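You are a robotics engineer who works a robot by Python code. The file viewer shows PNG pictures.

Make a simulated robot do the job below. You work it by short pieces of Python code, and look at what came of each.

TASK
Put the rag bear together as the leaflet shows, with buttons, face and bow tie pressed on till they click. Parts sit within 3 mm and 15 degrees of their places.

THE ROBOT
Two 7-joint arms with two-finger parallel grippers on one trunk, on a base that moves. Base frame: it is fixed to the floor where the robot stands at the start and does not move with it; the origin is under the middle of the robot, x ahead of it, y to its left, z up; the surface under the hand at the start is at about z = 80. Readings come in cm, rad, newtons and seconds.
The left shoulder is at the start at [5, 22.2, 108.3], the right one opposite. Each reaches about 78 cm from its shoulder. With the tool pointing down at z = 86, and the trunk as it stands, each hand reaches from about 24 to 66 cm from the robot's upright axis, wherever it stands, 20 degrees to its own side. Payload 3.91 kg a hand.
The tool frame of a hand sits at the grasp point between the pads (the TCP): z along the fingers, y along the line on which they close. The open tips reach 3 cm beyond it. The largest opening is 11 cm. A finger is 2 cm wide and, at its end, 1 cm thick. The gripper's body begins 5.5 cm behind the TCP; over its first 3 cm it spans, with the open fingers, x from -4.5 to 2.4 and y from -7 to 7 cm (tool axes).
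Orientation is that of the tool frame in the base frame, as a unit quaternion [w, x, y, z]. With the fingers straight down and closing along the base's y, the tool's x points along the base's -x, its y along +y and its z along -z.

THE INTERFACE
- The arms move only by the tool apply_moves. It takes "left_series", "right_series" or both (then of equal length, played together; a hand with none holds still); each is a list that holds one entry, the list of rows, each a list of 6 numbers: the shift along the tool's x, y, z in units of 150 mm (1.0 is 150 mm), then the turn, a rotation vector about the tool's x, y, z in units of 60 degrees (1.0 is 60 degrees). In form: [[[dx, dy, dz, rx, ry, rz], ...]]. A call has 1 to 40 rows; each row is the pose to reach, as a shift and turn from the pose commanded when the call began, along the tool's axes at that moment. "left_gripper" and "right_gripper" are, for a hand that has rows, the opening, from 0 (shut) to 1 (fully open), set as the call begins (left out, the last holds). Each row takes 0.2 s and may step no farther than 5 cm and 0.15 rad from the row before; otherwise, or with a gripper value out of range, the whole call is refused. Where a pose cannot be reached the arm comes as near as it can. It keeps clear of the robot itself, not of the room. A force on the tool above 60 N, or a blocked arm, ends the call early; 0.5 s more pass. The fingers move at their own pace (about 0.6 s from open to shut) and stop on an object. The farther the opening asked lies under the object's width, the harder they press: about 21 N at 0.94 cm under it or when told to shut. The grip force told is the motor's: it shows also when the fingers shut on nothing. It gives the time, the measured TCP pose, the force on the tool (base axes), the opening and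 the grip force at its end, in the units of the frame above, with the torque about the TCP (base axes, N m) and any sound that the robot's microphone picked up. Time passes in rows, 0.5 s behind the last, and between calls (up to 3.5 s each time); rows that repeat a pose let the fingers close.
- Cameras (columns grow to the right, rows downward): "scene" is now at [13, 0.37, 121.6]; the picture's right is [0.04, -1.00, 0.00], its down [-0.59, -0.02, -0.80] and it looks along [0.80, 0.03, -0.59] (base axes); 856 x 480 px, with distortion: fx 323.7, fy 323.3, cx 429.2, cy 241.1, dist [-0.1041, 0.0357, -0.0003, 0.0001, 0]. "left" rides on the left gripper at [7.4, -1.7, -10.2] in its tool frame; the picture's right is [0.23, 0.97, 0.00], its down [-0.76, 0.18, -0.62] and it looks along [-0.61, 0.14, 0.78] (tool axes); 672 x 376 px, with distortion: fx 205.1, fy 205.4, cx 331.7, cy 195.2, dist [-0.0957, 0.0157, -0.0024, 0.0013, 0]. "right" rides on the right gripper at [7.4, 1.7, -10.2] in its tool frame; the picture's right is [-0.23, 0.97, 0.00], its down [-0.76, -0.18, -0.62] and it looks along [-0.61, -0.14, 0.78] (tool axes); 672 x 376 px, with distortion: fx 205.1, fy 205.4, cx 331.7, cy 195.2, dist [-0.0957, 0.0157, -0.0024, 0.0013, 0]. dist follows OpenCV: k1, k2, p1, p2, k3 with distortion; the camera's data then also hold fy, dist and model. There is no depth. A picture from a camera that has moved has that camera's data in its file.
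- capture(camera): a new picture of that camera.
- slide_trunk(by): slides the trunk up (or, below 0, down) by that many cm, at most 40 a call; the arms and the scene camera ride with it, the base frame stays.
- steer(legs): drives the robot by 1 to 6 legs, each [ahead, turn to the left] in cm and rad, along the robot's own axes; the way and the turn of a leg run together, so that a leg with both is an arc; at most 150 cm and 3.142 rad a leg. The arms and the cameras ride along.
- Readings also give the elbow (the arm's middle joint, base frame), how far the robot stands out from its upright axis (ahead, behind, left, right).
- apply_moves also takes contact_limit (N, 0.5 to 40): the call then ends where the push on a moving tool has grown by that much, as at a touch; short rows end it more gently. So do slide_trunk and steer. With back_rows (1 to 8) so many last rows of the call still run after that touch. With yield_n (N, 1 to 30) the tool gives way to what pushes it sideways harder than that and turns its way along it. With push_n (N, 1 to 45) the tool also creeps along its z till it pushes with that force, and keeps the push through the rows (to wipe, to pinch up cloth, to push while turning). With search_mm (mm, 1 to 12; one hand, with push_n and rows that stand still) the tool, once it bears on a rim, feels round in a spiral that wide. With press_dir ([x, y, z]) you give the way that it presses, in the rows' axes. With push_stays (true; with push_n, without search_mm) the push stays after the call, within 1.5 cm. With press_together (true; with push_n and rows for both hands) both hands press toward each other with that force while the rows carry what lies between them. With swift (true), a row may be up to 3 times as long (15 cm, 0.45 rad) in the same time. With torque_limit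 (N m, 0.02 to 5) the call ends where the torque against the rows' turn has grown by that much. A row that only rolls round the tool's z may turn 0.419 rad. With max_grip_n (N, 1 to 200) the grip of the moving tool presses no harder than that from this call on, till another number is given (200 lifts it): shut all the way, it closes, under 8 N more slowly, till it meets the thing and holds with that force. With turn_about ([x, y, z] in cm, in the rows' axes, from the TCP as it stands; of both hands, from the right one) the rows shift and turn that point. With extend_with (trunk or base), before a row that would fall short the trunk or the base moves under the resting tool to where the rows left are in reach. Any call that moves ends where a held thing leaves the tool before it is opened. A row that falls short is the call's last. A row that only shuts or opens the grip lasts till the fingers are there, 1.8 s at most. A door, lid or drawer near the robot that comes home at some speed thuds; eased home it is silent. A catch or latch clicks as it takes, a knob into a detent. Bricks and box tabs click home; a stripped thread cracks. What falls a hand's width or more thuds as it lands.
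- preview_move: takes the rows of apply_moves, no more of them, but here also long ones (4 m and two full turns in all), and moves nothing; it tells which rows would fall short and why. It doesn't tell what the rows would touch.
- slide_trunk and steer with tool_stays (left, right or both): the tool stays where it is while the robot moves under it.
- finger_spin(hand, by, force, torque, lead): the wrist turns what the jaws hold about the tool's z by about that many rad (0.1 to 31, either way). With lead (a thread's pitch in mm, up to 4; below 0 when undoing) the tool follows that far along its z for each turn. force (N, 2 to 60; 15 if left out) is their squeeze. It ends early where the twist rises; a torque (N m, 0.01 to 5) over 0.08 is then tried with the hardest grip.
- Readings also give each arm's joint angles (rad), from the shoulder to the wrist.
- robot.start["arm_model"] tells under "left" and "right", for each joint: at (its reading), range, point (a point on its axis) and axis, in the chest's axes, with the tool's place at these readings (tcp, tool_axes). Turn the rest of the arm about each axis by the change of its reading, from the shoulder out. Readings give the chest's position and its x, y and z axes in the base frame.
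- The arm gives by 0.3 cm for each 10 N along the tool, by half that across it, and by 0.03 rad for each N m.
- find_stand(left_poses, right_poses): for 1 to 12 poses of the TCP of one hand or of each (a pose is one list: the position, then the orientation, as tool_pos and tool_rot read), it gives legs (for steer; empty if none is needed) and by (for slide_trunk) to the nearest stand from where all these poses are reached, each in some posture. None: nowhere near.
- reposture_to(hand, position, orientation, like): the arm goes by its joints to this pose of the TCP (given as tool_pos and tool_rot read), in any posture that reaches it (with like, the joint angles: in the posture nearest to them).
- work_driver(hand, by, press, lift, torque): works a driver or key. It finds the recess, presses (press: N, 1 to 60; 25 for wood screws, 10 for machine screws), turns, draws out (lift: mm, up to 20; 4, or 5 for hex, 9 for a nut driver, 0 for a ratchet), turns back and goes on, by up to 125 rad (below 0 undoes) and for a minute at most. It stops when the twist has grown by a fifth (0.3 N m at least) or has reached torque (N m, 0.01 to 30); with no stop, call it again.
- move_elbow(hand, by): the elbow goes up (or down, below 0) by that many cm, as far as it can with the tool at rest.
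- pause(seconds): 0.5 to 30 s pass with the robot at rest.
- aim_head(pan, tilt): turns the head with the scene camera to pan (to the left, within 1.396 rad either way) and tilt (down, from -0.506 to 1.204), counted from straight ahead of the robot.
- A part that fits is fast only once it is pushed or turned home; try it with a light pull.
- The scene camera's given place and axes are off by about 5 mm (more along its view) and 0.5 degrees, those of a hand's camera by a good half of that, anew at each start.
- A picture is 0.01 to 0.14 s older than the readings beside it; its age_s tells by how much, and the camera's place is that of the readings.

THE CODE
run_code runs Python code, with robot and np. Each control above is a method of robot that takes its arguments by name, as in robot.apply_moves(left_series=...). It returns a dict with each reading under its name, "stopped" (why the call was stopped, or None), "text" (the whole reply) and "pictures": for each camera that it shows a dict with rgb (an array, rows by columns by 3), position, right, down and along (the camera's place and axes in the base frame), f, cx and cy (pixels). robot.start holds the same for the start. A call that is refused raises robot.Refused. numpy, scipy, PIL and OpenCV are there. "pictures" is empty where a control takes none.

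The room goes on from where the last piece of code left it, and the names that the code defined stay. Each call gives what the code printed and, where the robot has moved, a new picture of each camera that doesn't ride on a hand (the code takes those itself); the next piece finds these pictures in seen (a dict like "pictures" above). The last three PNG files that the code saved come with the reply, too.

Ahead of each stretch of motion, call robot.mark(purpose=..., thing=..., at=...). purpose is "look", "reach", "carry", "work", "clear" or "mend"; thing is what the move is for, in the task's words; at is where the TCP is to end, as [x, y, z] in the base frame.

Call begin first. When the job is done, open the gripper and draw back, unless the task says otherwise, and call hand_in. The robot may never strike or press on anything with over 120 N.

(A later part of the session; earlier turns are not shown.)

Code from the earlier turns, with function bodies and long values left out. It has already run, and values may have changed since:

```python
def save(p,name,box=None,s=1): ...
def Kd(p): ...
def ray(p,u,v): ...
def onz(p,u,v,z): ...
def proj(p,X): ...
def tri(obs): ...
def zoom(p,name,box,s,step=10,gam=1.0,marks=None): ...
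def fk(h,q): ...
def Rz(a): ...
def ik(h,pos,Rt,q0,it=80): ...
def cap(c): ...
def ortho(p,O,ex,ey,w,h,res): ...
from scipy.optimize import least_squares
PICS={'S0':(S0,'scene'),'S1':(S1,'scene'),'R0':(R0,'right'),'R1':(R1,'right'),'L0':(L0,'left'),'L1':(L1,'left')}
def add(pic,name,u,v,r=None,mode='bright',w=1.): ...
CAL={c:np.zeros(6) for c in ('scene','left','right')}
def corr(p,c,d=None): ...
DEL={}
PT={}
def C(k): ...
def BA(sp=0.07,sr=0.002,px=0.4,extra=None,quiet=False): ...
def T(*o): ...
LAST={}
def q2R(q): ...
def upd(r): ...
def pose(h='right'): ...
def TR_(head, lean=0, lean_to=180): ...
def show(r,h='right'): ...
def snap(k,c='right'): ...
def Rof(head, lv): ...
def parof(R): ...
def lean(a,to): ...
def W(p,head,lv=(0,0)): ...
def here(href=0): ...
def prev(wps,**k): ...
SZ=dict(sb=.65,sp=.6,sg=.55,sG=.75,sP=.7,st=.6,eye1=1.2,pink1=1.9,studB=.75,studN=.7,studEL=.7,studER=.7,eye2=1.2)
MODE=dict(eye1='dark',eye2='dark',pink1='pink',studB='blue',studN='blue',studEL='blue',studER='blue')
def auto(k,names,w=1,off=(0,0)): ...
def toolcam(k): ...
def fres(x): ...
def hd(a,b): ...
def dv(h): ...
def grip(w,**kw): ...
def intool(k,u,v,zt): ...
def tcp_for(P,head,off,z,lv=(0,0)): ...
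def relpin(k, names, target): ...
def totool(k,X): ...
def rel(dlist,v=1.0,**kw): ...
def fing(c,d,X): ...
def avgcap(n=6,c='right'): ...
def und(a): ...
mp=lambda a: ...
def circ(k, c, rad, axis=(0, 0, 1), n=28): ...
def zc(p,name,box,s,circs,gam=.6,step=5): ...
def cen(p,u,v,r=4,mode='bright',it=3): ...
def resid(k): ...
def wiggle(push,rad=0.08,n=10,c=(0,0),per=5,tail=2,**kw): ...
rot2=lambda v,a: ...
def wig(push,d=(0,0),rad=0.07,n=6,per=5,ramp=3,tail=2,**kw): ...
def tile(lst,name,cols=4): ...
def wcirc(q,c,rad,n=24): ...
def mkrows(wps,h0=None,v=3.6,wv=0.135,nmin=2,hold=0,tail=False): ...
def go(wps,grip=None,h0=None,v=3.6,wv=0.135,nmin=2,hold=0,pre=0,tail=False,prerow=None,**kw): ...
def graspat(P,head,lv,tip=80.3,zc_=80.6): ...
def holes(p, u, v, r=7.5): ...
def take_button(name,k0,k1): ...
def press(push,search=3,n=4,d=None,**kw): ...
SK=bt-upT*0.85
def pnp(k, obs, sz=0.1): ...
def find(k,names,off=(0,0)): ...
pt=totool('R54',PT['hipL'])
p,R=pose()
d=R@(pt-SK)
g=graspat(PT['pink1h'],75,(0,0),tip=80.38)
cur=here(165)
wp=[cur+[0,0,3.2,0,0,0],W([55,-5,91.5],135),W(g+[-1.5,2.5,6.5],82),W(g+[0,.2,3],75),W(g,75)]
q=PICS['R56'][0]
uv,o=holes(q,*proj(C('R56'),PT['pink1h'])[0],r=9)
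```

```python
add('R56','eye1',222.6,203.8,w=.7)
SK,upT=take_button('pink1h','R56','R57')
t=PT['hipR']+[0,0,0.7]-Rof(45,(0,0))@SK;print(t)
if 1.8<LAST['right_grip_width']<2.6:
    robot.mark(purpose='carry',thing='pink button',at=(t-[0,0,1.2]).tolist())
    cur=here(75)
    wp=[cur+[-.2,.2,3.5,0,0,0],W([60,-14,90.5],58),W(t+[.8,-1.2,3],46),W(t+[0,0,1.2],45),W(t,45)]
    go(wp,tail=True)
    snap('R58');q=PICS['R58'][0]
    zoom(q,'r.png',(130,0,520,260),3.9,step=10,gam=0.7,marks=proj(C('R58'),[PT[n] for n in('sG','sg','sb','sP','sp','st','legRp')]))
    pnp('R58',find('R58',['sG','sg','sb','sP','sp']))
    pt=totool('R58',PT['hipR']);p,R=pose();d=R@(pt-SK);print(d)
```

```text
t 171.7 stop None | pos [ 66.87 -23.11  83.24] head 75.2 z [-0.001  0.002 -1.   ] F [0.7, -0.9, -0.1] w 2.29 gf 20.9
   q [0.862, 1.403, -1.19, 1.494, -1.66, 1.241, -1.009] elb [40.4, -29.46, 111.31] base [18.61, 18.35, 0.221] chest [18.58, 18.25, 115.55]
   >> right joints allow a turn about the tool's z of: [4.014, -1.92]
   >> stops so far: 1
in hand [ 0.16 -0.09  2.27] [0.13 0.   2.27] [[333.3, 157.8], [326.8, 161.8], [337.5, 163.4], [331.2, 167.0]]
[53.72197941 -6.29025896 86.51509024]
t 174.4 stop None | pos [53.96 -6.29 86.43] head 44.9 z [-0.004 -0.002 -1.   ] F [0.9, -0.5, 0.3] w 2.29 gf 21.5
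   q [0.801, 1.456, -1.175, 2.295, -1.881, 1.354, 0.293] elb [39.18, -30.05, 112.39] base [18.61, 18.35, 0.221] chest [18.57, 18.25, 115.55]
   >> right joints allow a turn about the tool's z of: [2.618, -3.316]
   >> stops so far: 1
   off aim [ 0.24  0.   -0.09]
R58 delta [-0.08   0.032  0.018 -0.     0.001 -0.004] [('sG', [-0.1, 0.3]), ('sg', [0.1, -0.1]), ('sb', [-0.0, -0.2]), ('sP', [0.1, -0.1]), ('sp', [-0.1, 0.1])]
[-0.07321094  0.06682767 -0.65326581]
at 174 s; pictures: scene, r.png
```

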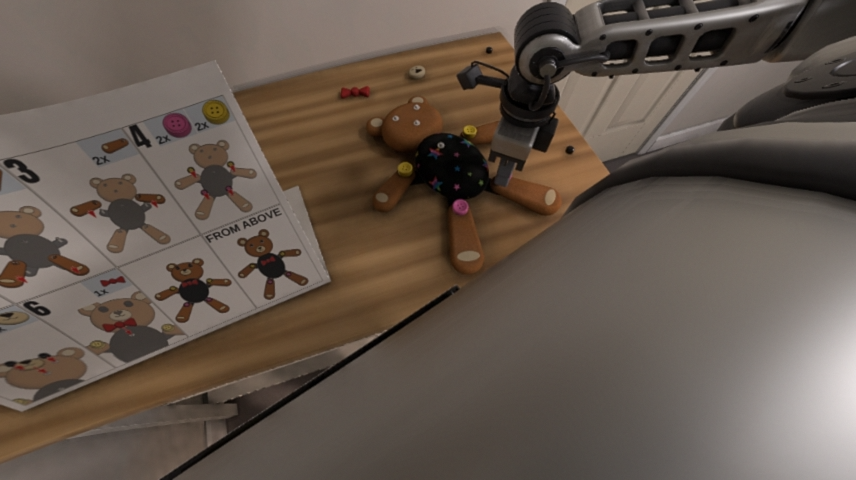

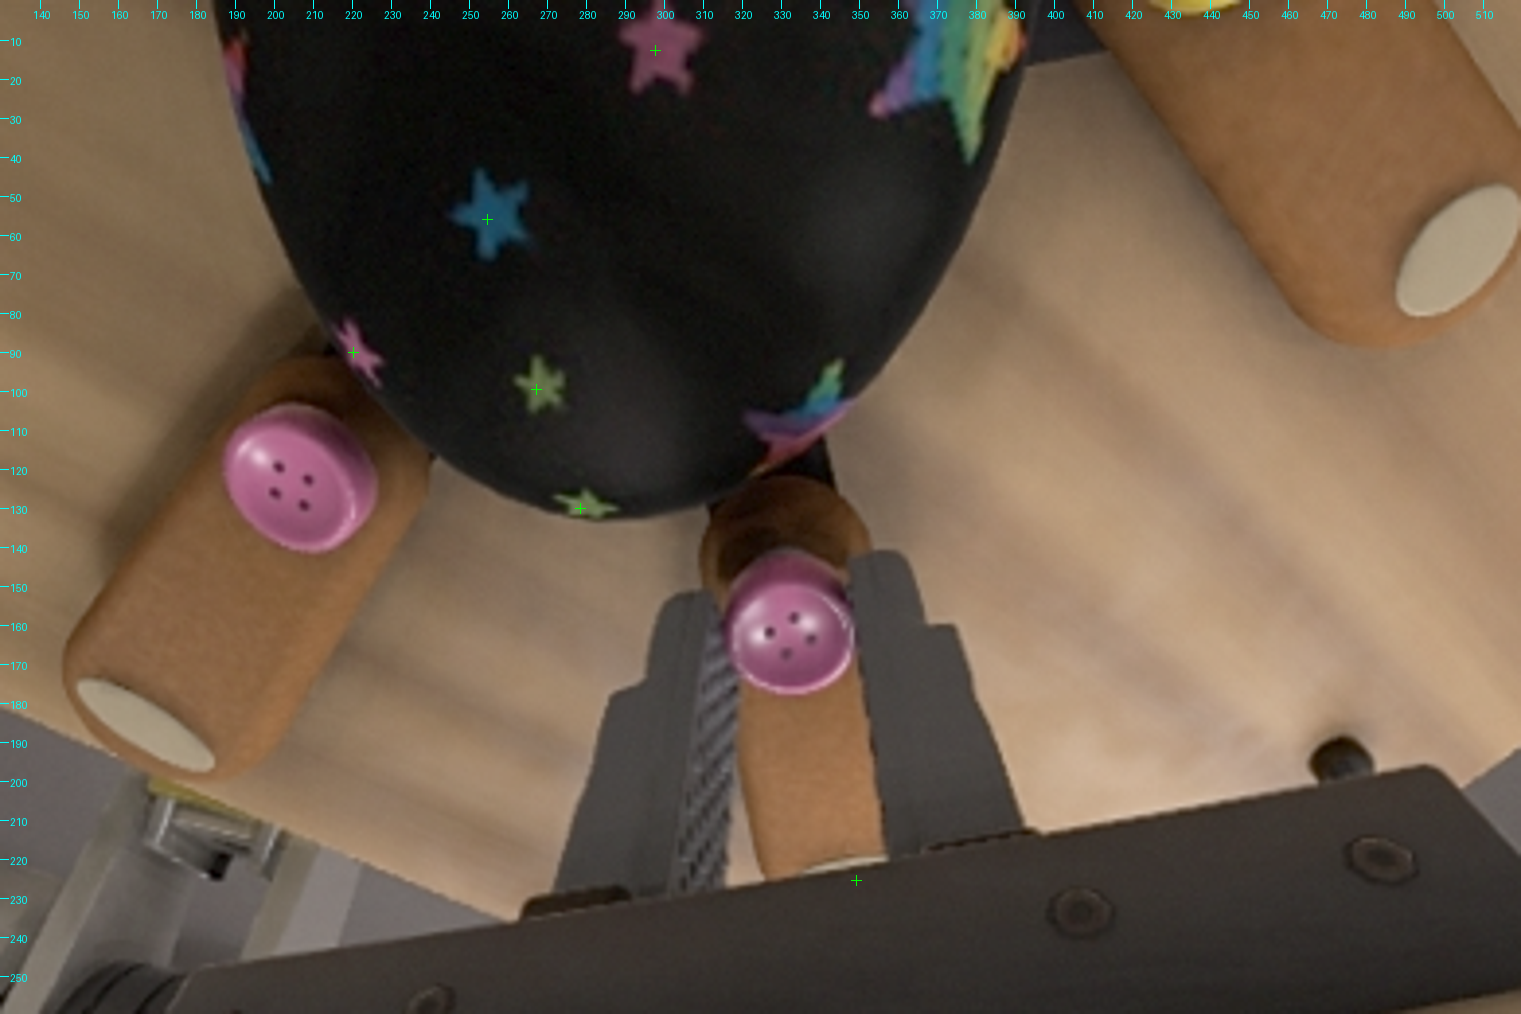

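```python
robot.mark(purpose='work',thing='pink button',at=(p+d-[0,0,.5]).tolist())
z0=p[2]+d[2];r=press(15);print('depth on post',z0-pose()[0][2],'bottom z',pose()[0][2]-SK[2])
snap('R59')
L=[]
for k,n in [('R24','eye2'),('R56','eye1'),('R50','eye2'),('R23','eye1'),('R17','eye1'),('R18','eye1'),('R15','eye1'),('R53','eye1')]:
    q=C(k);u,v=proj(q,PT[n])[0].round().astype(int);c=PT[n];v=max(v,20)
    L.append(zc(PICS[k][0],None,(u-22,v-20,u+22,v+20),8.5,[wcirc(q,[c[0],c[1],80.0],.75),wcirc(q,[c[0],c[1],80.6],.75),proj(q,[c[0],c[1],81.0])],gam=.6,step=10))
tile(L,'r.png');print(PT['eye1'],PT['eye2'])
L=[]
for k,n in [('R44','studB'),('R37','studB'),('R11','studER'),('R11','studEL'),('R11','studN'),('R5','studEL'),('R4','studER'),('R53','studB')]:
    q=C(k);u,v=proj(q,PT[n])[0].round().astype(int);c=PT[n];u=min(u,655)
    L.append(zc(PICS[k][0],None,(u-16,v-15,u+16,v+15),11.5,[wcirc(q,[c[0],c[1],c[2]-.05],.55),wcirc(q,[c[0],c[1],c[2]+.4],.25)],gam=.8,step=10))
tile(L,'a.png');print([PT[n].round(2) for n in('studEL','studER','studN','studB')])
```

```text
t 176.8 stop stopped in row 4 (right hand): it sank and bears again, or is held from two sides; the commanded pose is now the measured one | pos [53.9  -6.35 85.44] head 44.9 z [-0.002 -0.001 -1.   ] F [-1.5, -0.3, 5.2] w 2.29 gf 20.9
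   q [0.777, 1.443, -1.189, 2.276, -1.909, 1.33, 0.291] elb [39.28, -29.82, 112.11] base [18.6, 18.35, 0.221] chest [18.52, 18.27, 115.54]
   >> right joints allow a turn about the tool's z of: [2.618, -3.316]
   >> the right tool went since the first touch: [0.01, -0.04, 0.07]
   >> heard: snap
   >> stops so far: 1
   >> stopped in row 4 (right hand): it sank and bears again, or is held from two sides; the commanded pose is now the measured one
moved [-0.06 -0.06 -0.99]
depth on post 0.33673419278946426 bottom z 82.31914208757199
[ 56.73038791 -22.46786251  80.35726923] [ 89.05467788 -22.1195918   80.33972631]
[array([71.88,  5.67, 84.18]), array([73.08,  1.26, 84.21]), array([69.38,  2.65, 84.19]), array([62.85,  0.9 , 84.37])]
at 177 s; pictures: scene, r.png, a.png
```

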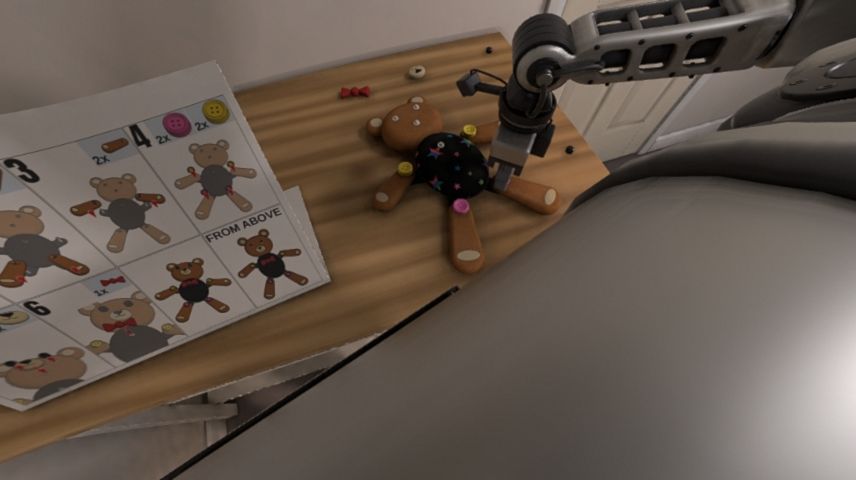

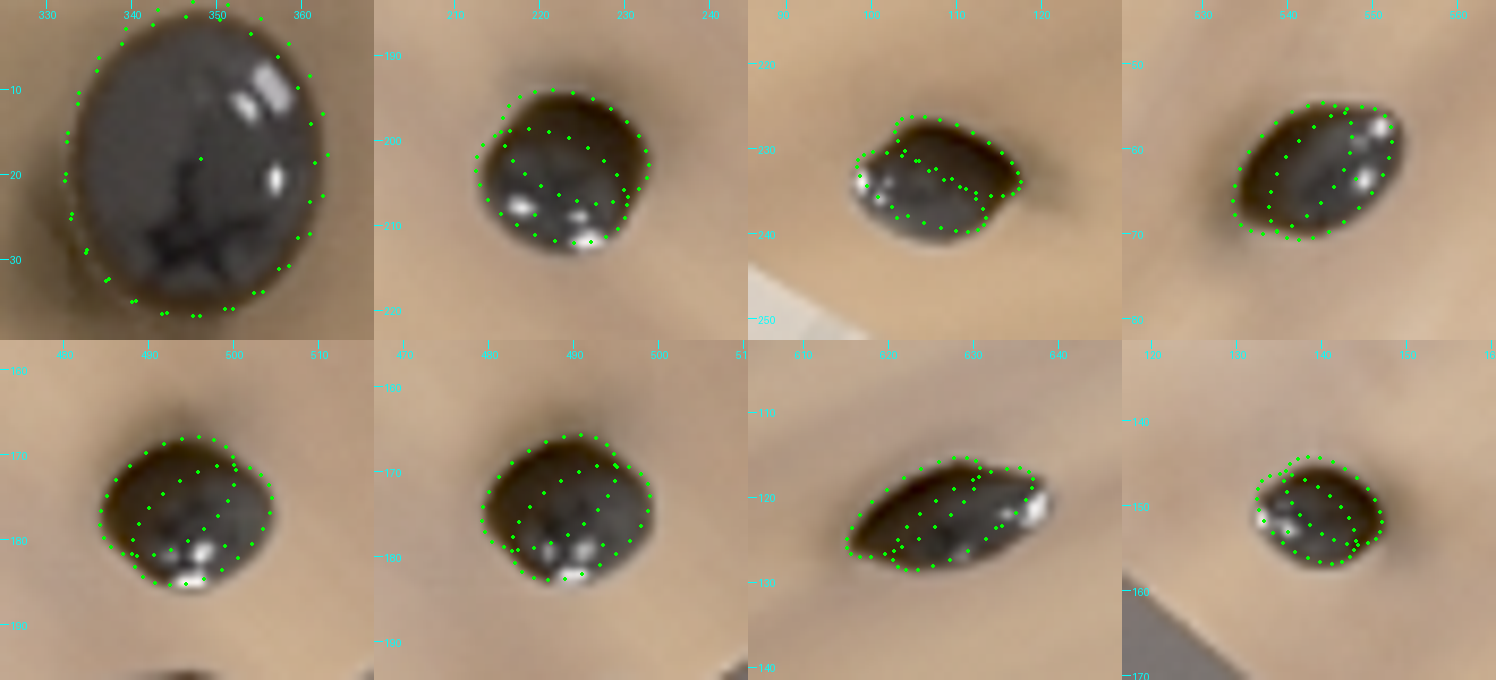

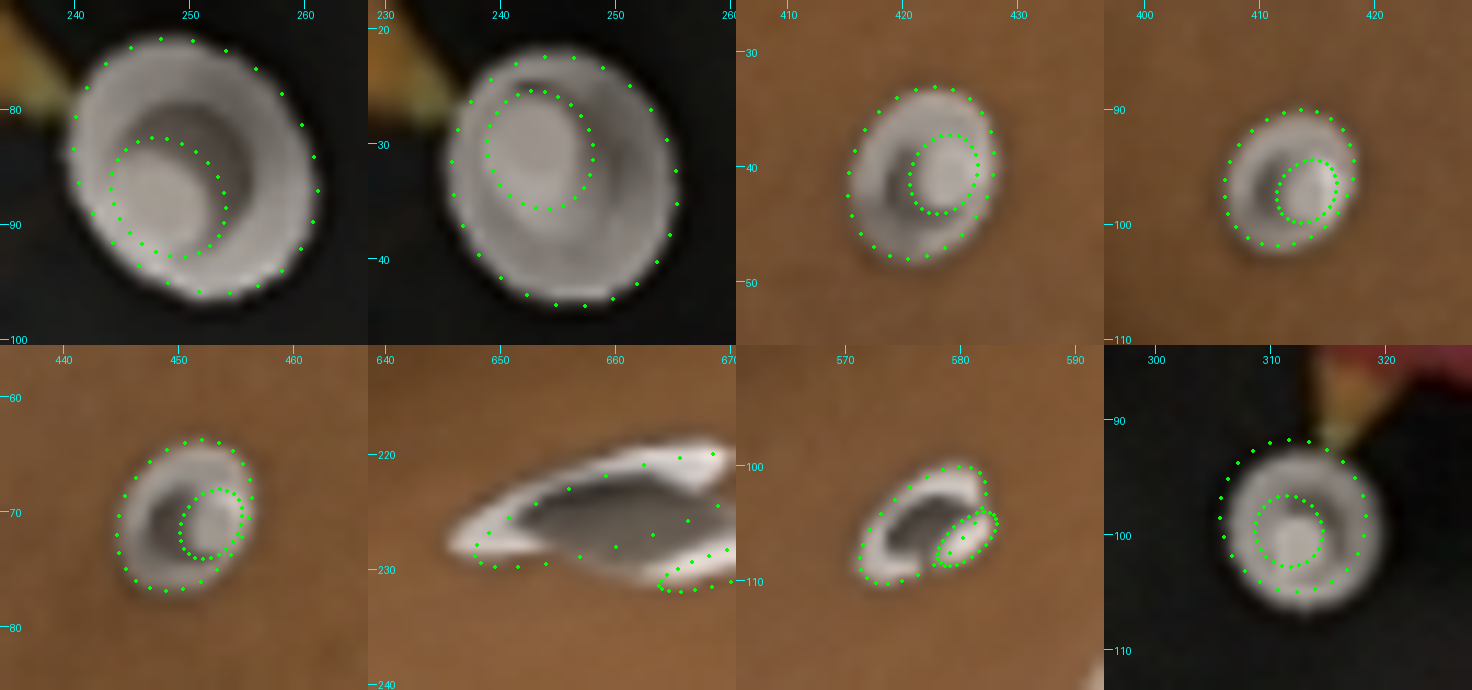

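```python
g=np.array([PT['eye1'][0],PT['eye1'][1],83.42])
cur=here(45)
wp=[cur+[0,0,3.2,0,0,0],W([55,-13,90],72),W(g+[-.3,1.5,5],104),W(g+[0,.1,2.5],110),W(g,110)]
prev(wp,tail=True)
robot.mark(purpose='reach',thing='eye',at=g.tolist())
go(wp,grip=3.2,pre=2,tail=True)
snap('R60');q=avgcap();PICS['R60']=(q,'right')
c=PT['eye1'];qc=C('R60')
zc(q,'r.png',(285,125,380,195),12,[wcirc(qc,[c[0],c[1],80.0],.73),wcirc(qc,[c[0],c[1],80.65],.73)],gam=.7)
print(totool('R60',c),totool('R60',[c[0],c[1],80]))
```

```text
15 rows: every row is in reach
t 181.1 stop None | pos [ 56.62 -22.39  83.39] head 110.0 z [ 0.004  0.002 -1.   ] F [0.3, -0.2, -0.7] w 3.18 gf 0.0
   q [0.695, 1.714, -1.253, 1.911, -1.655, 1.009, -1.456] elb [33.81, -31.27, 117.79] base [18.61, 18.35, 0.221] chest [18.57, 18.25, 115.55]
   >> right joints allow a turn about the tool's z of: [4.363, -1.396]
   >> stops so far: 1
   off aim [-0.11  0.08 -0.03]
[0.20266856 0.0710356  2.970847  ] [0.20300923 0.06907248 3.32811068]
at 181 s; pictures: scene, r.png
```

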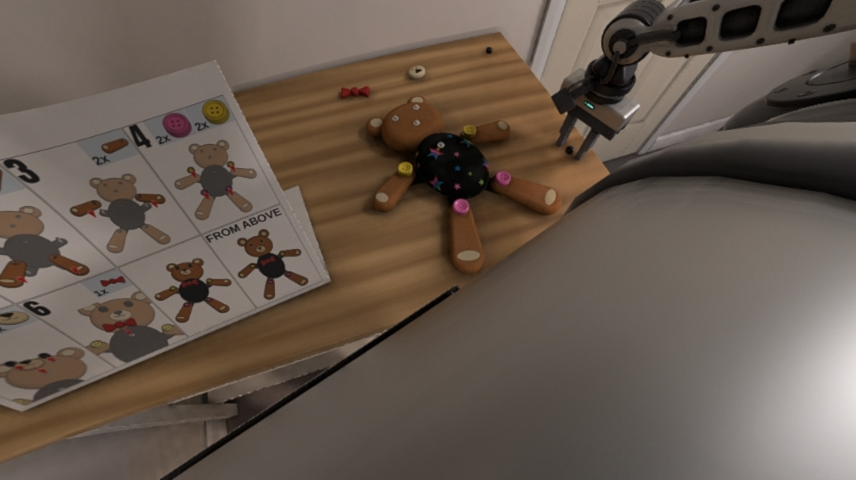

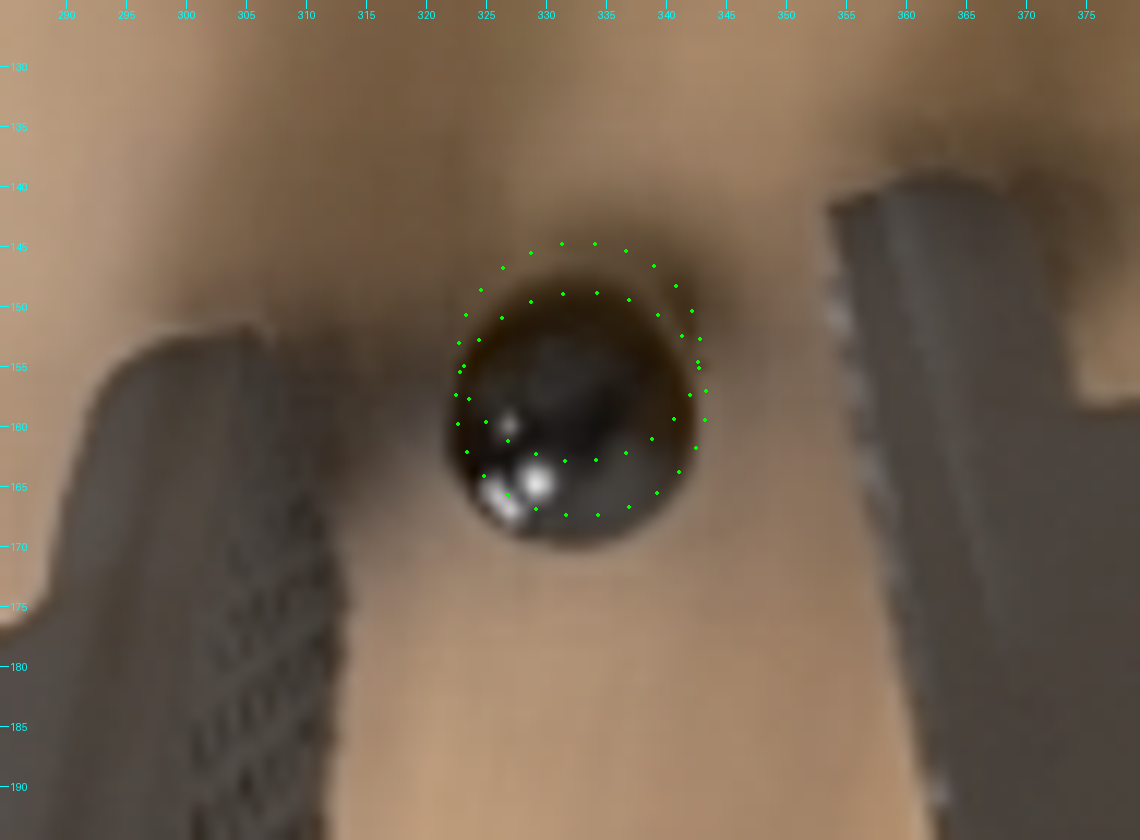

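```python
r=upd(robot.apply_moves(right_series=[[[0,0,0.14/15,0,0,0]]*4],right_gripper=0));show(r)
snap('R61');q=avgcap();PICS['R61']=(q,'right');upT=pose()[1].T@[0,0,1.]
zb=pose()[0][2]-80.0
E=intool('R61',332,159,zb-0.35);SK=E-upT*.35;print(SK)
zc(q,'r.png',(300,130,365,185),16,[circ(0,SK,.73,-upT),circ(0,SK+upT*.68,.73,-upT)],gam=.6)
```

```text
t 181.9 stop None | pos [ 56.74 -22.43  83.28] head 110.0 z [ 0.001  0.002 -1.   ] F [-1.5, -0.8, 4.8] w 1.41 gf 21.2
   q [0.695, 1.71, -1.253, 1.911, -1.658, 1.009, -1.452] elb [33.87, -31.36, 117.81] base [18.61, 18.35, 0.221] chest [18.55, 18.27, 115.56]
   >> right joints allow a turn about the tool's z of: [4.363, -1.396]
   >> stops so far: 1
[ 0.04058271 -0.0308948   3.2799993 ]
at 182 s; pictures: scene, r.png
```

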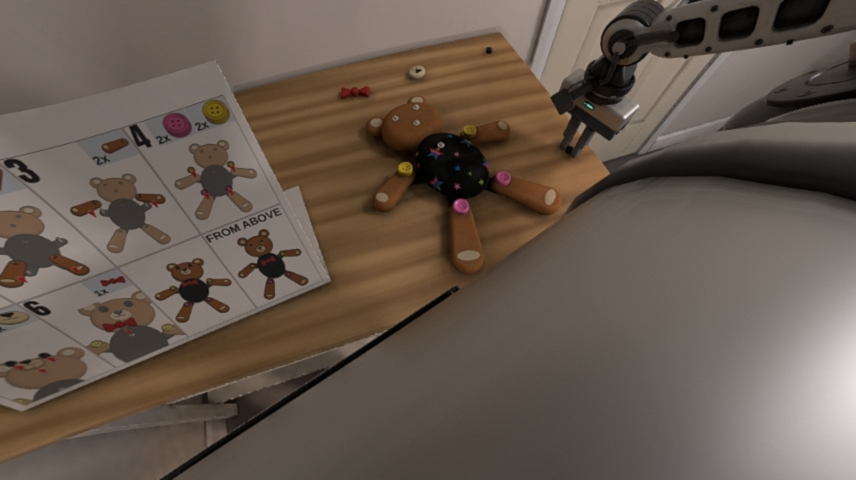

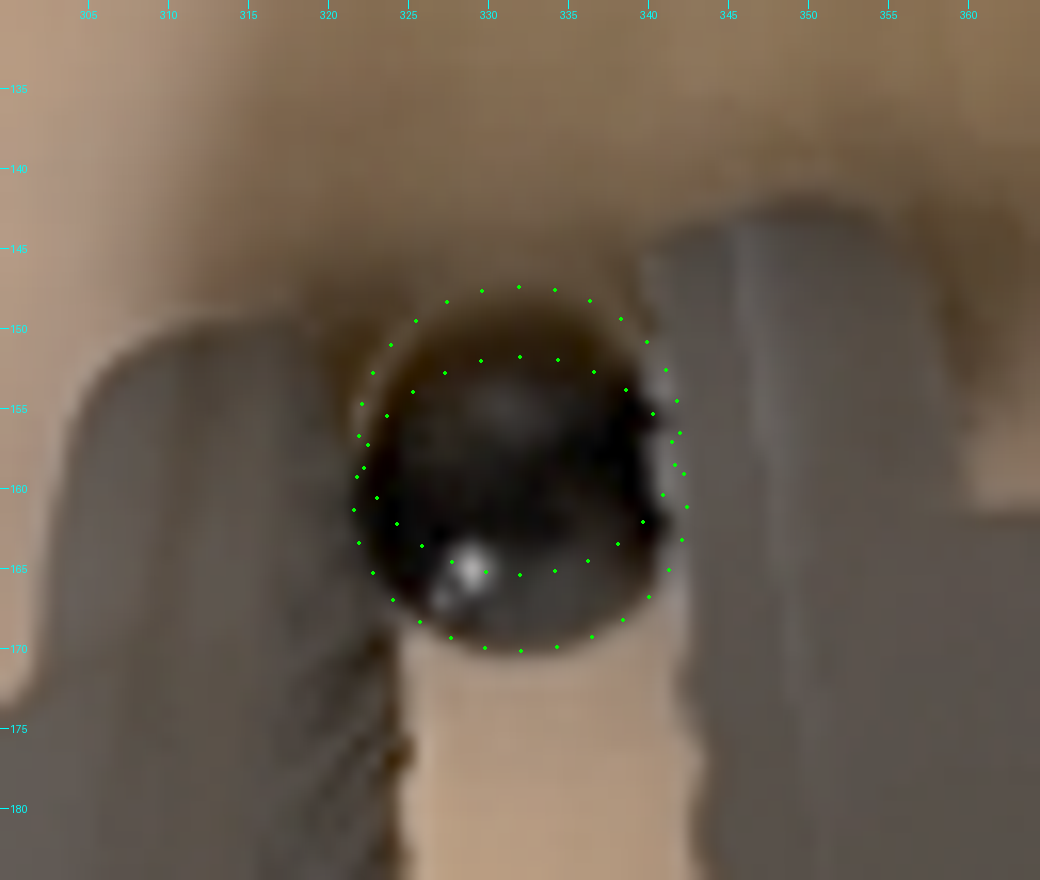

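```python
SK=np.array([0.01,-0.02,3.25]);PEG=np.array([0,0,0.42])
t=PT['studEL']+PEG+[0,0,0.75]-Rof(185,(0,0))@SK;print(t)
robot.mark(purpose='carry',thing='eye',at=(t-[0,0,1.2]).tolist())
cur=here(110)
wp=[cur+[0,.1,3.5,0,0,0],W([63,-10,92],142),W(t+[-1,-2,3],180),W(t+[0,0,1.2],185),W(t,185)]
prev(wp,tail=True);go(wp,tail=True)
snap('R62');q=avgcap();PICS['R62']=(q,'right')
zoom(q,'r.png',(130,0,520,260),3.9,step=10,gam=0.7,marks=proj(C('R62'),[PT[n] for n in('studN','studER','studEL','studB','sy','sm','st','sp')]))
```

```text
[71.88722339  5.69537402 88.60439414]
16 rows: every row is in reach
t 185.4 stop None | pos [72.08  5.74 88.45] head -175.0 z [-0.002 -0.002 -1.   ] F [0.4, -0.2, -0.5] w 1.41 gf 21.3
   q [1.1, 0.737, -1.141, 1.524, -1.92, 1.649, -2.311] elb [53.01, -15.98, 105.85] base [18.61, 18.35, 0.221] chest [18.67, 18.22, 115.71]
   >> right joints allow a turn about the tool's z of: [5.585, -0.698]
   >> stops so far: 1
   off aim [ 0.19  0.04 -0.15]
at 185 s; pictures: scene, r.png
```

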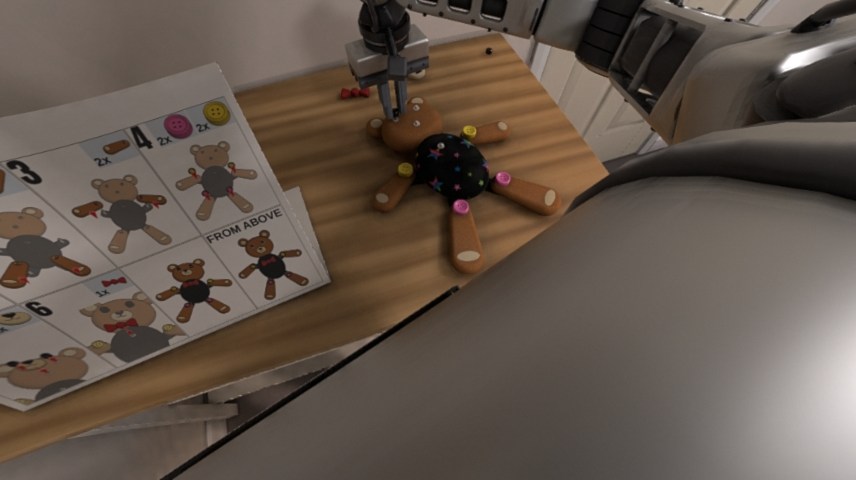

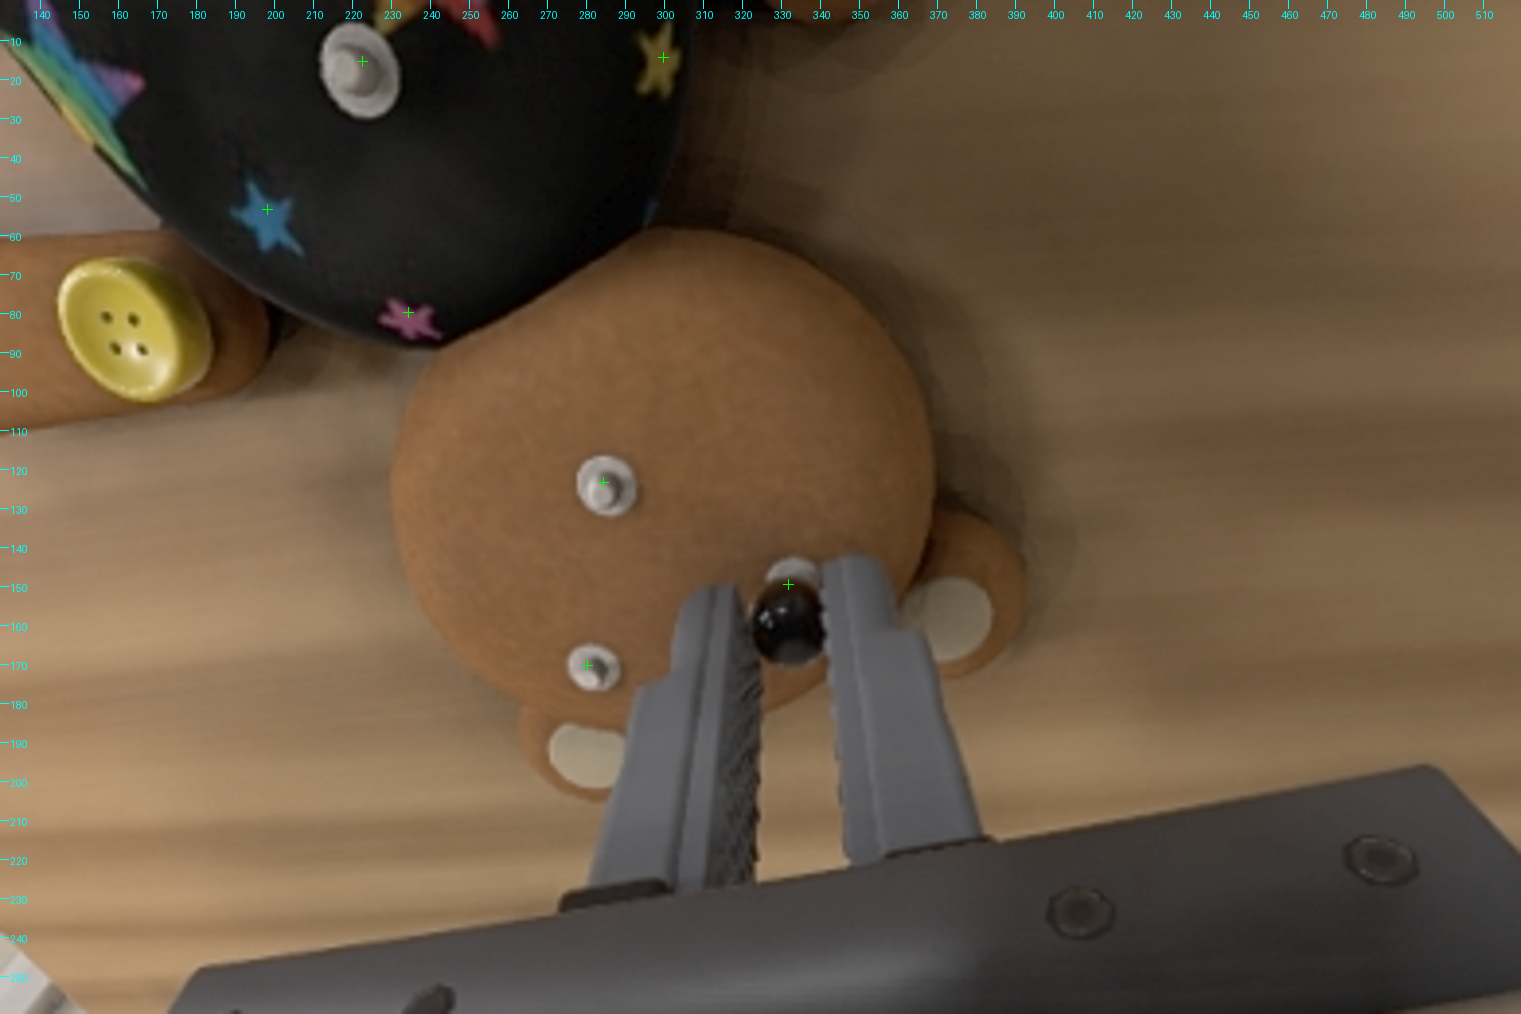

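```python
ob=find('R62',['sy','sm','st'],(-1,1.5))+[('studN',285.1,124.0,1),('studER',281.8,170.6,1),('studB',221.9,17.4,1),('studEL',332.6,149.6,.6)]
for n,u,v,w in ob: add('R62',n,u,v,w=w)
BA(sp=0.16,sr=0.004,extra=fing,quiet=True)
pnp('R62',ob)
pt=totool('R62',PT['studEL']+PEG);p,R=pose();d=R@(pt-SK);print(d,[PT[n].round(2) for n in('studEL','studER','studN','studB')])
zc(PICS['R62'][0],'r.png',(300,130,365,185),14,[circ(0,SK,.73),circ(0,SK+[0,0,-.68],.73),circ(0,totool('R62',PT['studEL']),.55)],gam=.6)
```

```text
R62 delta [-0.032  0.026  0.007  0.001 -0.001 -0.013] [('sy', [0.1, -0.3]), ('sm', [0.1, -0.0]), ('st', [0.2, -0.0]), ('studN', [-0.1, -0.0]), ('studER', [-0.2, 0.2]), ('studB', [-0.0, 0.2]), ('studEL', [-0.1, -0.1])]
[-0.13867869  0.05043499 -0.53131399] [array([71.88,  5.68, 84.17]), array([73.08,  1.28, 84.18]), array([69.39,  2.67, 84.17]), array([62.84,  0.9 , 84.37])]
at 185 s; pictures: r.png
```

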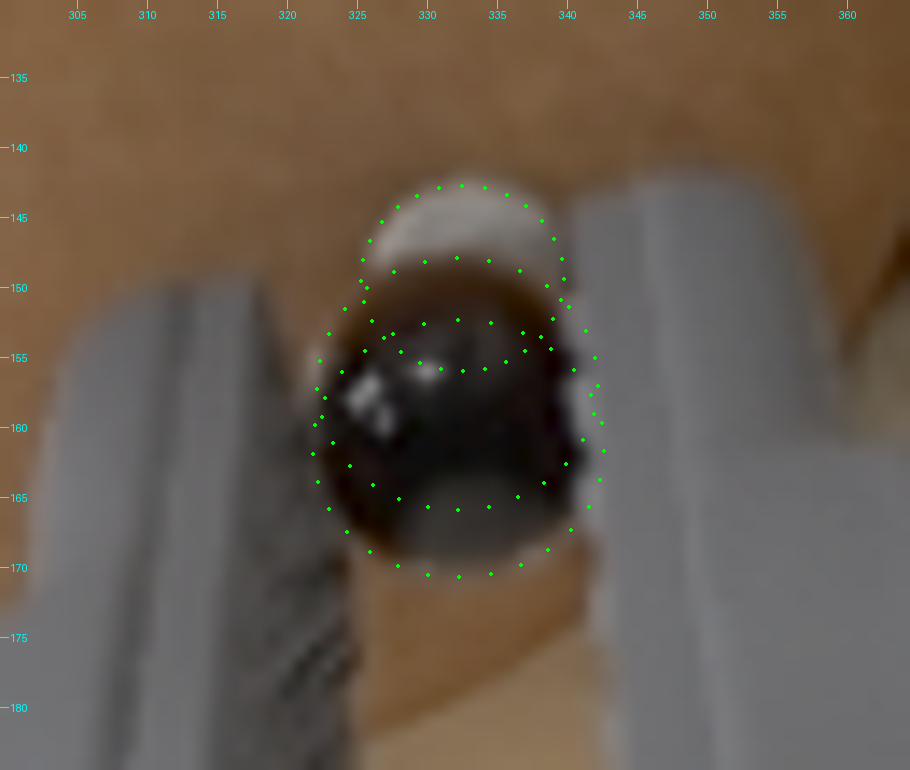

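```python
import inspect
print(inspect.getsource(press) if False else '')
print(d, pose())
robot.mark(purpose='work',thing='eye',at=[71.93,5.72,87.5])
r=press(15,d=d)
print(r['text'][:1500] if isinstance(r,dict) else r)
```

```text
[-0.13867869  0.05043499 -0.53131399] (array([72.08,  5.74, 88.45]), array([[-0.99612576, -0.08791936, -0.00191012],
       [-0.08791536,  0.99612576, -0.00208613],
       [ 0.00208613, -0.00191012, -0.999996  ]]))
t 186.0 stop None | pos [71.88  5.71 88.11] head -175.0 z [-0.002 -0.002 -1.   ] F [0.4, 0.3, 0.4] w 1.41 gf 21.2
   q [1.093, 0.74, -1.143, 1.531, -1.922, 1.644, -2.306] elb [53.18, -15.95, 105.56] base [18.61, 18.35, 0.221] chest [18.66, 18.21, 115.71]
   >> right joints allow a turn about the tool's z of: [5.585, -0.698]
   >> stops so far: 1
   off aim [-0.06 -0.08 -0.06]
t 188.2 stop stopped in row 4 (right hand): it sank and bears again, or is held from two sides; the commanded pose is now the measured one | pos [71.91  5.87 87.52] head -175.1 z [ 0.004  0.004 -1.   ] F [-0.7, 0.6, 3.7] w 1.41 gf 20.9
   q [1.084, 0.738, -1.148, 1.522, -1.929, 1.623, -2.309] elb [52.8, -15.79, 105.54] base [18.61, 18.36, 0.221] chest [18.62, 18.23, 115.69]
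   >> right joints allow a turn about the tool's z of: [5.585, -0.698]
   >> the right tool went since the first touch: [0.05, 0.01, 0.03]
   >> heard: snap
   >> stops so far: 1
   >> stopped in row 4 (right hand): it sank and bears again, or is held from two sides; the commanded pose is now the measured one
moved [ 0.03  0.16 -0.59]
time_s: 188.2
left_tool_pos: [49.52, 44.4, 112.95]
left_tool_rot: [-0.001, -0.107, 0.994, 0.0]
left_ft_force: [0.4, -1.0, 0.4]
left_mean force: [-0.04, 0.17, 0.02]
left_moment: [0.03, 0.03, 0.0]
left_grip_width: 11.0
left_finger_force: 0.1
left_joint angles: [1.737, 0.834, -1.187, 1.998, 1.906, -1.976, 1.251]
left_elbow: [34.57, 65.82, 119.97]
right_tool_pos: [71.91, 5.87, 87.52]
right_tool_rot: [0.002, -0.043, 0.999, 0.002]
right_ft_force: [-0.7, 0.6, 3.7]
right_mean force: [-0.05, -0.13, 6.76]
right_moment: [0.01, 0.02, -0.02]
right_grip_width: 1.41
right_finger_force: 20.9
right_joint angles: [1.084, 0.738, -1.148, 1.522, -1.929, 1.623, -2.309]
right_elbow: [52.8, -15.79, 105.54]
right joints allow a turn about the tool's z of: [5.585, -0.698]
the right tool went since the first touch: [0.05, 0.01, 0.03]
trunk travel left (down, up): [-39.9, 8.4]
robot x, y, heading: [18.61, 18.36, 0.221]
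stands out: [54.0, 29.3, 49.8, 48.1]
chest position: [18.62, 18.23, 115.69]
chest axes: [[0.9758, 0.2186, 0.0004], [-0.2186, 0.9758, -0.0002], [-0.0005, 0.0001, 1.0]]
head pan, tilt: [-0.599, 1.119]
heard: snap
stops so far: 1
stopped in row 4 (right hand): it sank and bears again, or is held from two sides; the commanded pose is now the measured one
at 188 s; pictures: scene
```

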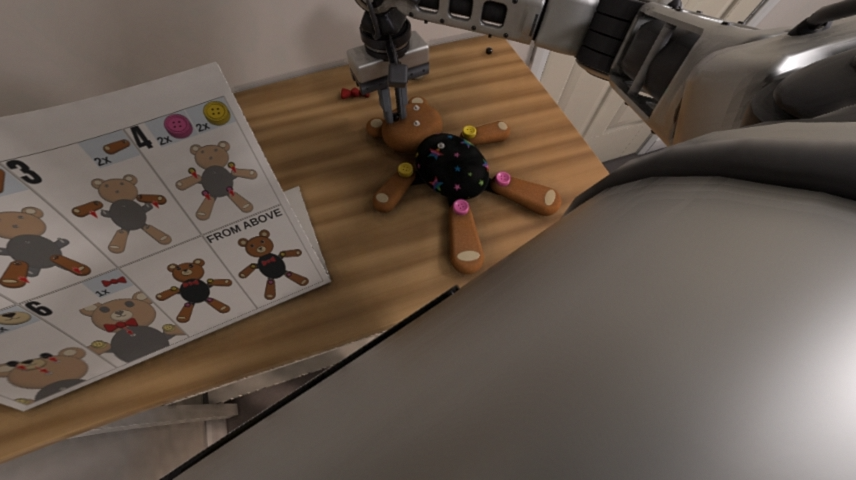

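```python
snap('R63')
import inspect
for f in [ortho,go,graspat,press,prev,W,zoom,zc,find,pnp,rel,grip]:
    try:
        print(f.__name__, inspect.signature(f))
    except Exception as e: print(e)
print(sorted(PT.keys()))
for k in ['eye2','knot','nosetri','studN','studB','studER','studEL']: print(k,PT[k])
for k in ['R50','R7','R23','R11','R42','R63']:
    q=C(k); print(k,np.round(q['position'],2), [np.round(proj(q,PT[n]),0) for n in ['eye2','knot','nosetri']])
from PIL import Image
Image.fromarray(PICS['R63']['rgb']).resize((1344,752),Image.LANCZOS).save('a.png')
```

```text
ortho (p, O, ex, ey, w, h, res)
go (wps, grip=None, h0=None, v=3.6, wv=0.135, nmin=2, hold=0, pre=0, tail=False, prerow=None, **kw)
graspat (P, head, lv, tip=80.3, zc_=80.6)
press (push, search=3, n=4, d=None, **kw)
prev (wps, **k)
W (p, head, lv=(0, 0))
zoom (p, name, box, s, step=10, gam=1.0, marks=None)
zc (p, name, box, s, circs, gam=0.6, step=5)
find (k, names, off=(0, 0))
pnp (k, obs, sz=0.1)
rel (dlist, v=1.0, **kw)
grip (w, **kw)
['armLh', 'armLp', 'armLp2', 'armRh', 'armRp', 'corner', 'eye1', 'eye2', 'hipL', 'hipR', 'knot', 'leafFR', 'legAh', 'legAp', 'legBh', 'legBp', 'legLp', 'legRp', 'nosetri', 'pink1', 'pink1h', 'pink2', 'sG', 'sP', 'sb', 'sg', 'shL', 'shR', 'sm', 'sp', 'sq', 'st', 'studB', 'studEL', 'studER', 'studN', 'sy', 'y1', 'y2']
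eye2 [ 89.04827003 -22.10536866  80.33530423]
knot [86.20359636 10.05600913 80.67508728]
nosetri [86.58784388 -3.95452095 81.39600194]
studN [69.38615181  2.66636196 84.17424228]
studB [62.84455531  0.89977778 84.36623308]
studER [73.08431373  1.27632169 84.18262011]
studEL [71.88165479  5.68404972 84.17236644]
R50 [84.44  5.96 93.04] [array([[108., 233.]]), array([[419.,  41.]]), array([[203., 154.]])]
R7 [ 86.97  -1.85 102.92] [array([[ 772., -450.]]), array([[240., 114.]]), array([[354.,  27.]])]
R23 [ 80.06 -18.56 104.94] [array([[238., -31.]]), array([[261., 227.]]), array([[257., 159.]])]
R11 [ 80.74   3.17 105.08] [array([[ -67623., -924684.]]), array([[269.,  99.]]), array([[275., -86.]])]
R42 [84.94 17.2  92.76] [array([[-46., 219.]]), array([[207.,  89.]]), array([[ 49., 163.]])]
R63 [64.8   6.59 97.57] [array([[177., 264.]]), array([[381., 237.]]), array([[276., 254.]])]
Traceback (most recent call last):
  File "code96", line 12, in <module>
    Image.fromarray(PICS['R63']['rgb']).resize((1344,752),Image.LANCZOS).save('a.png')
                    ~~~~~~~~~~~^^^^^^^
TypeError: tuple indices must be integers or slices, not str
at 188 s; pictures: none, as the robot has not moved
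```

```python
print(type(PICS['R63']), [type(x) for x in PICS['R63']], C('R63').keys())
for k in ['R50','R7','R63']:
    Image.fromarray(C(k)['rgb']).resize((1344,752),Image.LANCZOS).save(k+'.png')
```

```text
<class 'tuple'> [<class 'dict'>, <class 'str'>] dict_keys(['position', 'right', 'down', 'along', 'f', 'cx', 'cy', 'fy', 'dist', 'model', 'age_s', 'rgb'])
at 188 s; pictures: R50.png, R7.png, R63.png
```

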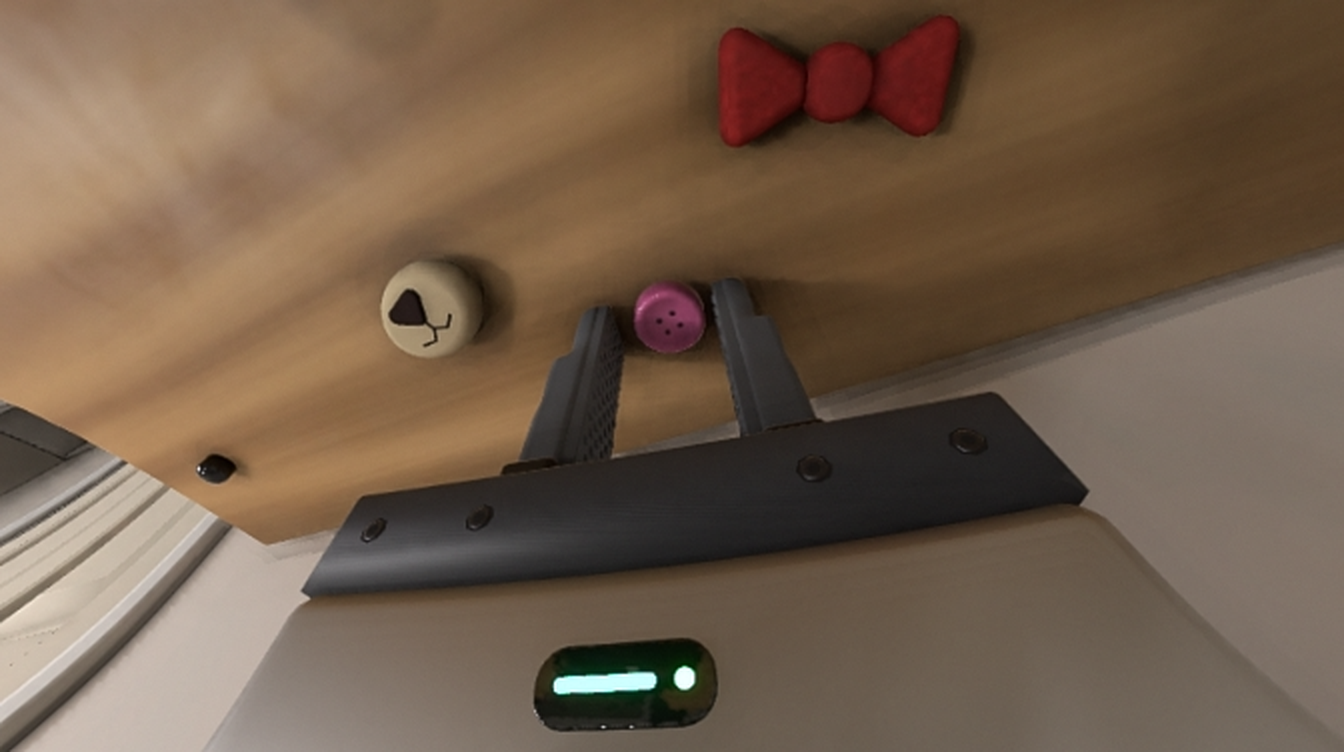

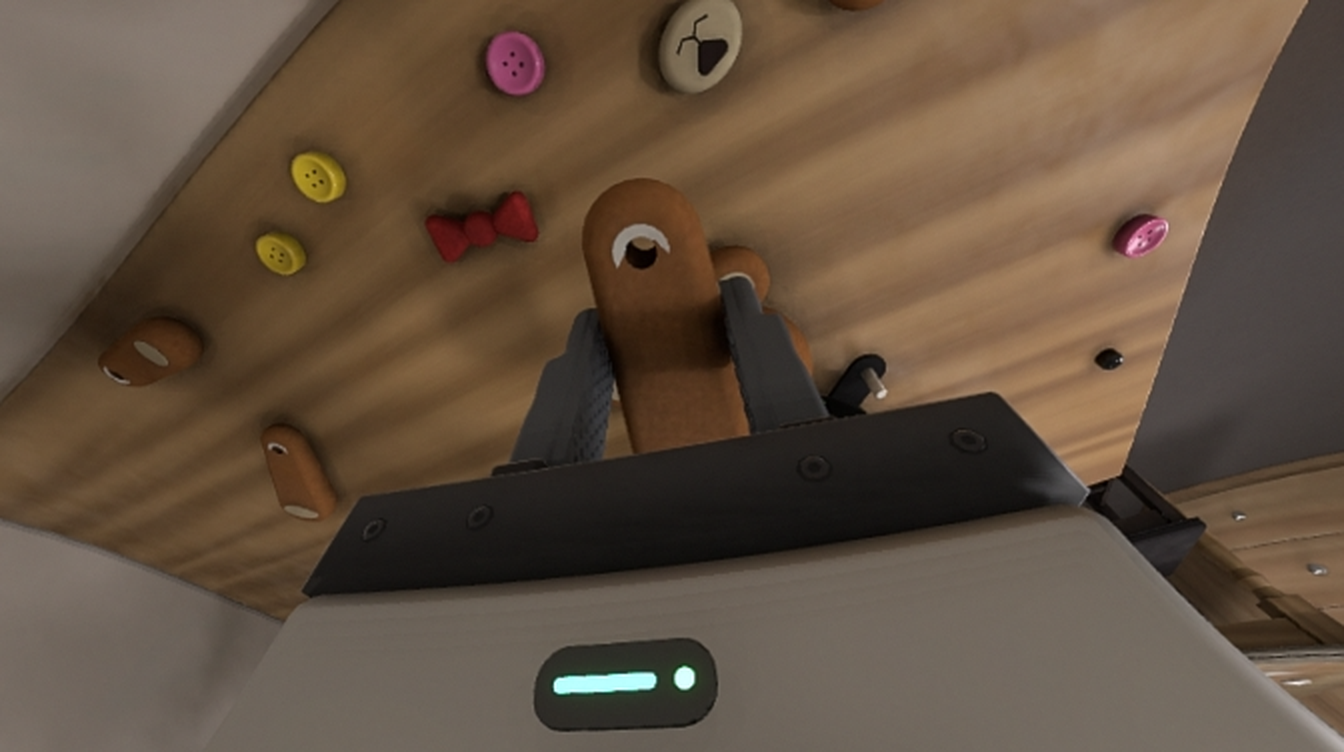

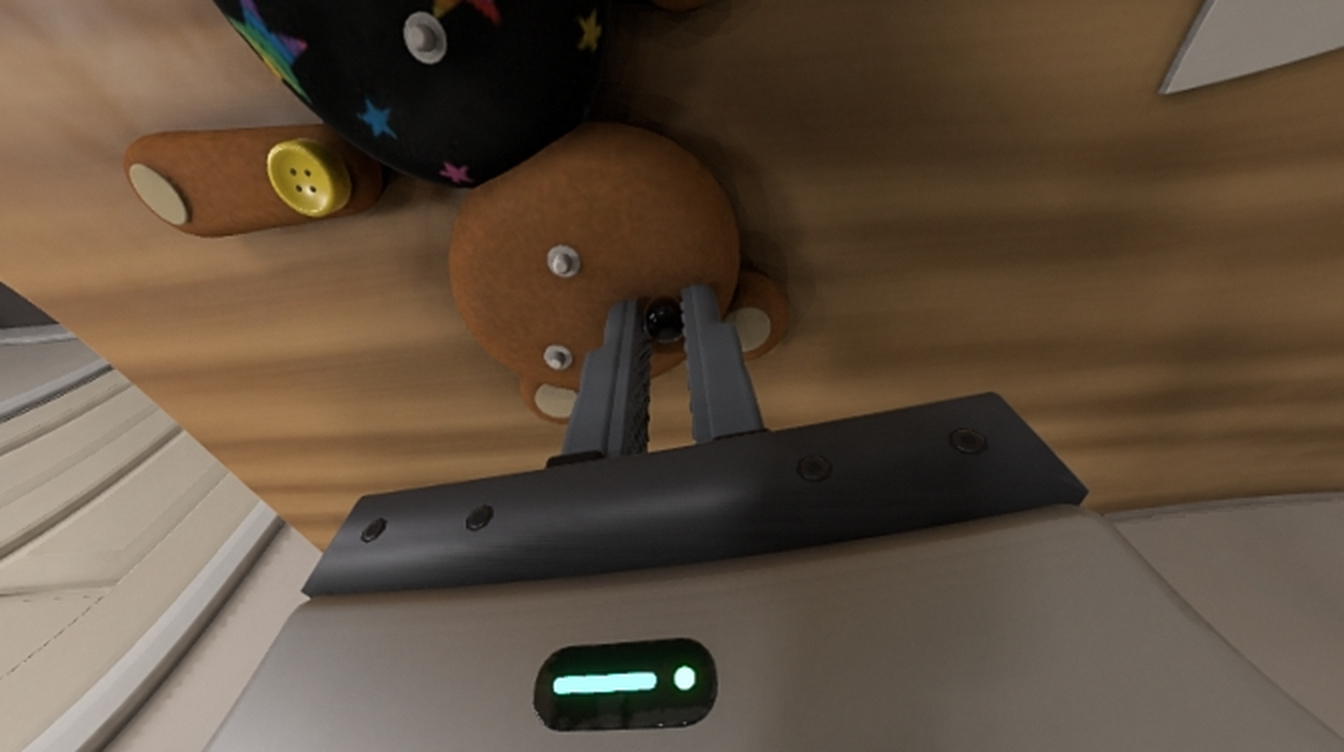

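```python
import cv2
def orth(k,c,z,half=3.5,ppc=60):
    q=C(k)
    n=int(2*half*ppc)
    a=(np.arange(n)-n/2+0.5)/ppc
    # image up = +x, image right = -y
    X=c[0]-a[:,None]*np.ones((1,n)); Y=c[1]-a[None,:]*np.ones((n,1))
    P=np.stack([X,Y,np.full_like(X,z)],-1).reshape(-1,3)
    uv=np.asarray(proj(q,P)).reshape(n,n,2).astype(np.float32)
    im=cv2.remap(q['rgb'],uv[...,0],uv[...,1],cv2.INTER_CUBIC)
    im=(255*(im/255.)**0.7).astype(np.uint8).copy()
    for i in range(-3,4):
        p=int(n/2+i*ppc)
        for j in range(-3,4):
            cv2.drawMarker(im,(p,int(n/2+j*ppc)),(0,255,255) if (i or j) else (0,0,255),cv2.MARKER_CROSS,6,1)
    cv2.putText(im,k,(3,14),0,0.5,(255,255,255),1)
    return im
A=np.hstack([orth(k,(87.2,-3.6),81.35) for k in ['R50','R7','R23']])
B=np.hstack([orth(k,(86.2,10.1),80.7) for k in ['R50','R7','R42']])
Image.fromarray(np.vstack([A,B])).save('a.png')
```

```text
at 188 s; pictures: a.png
```

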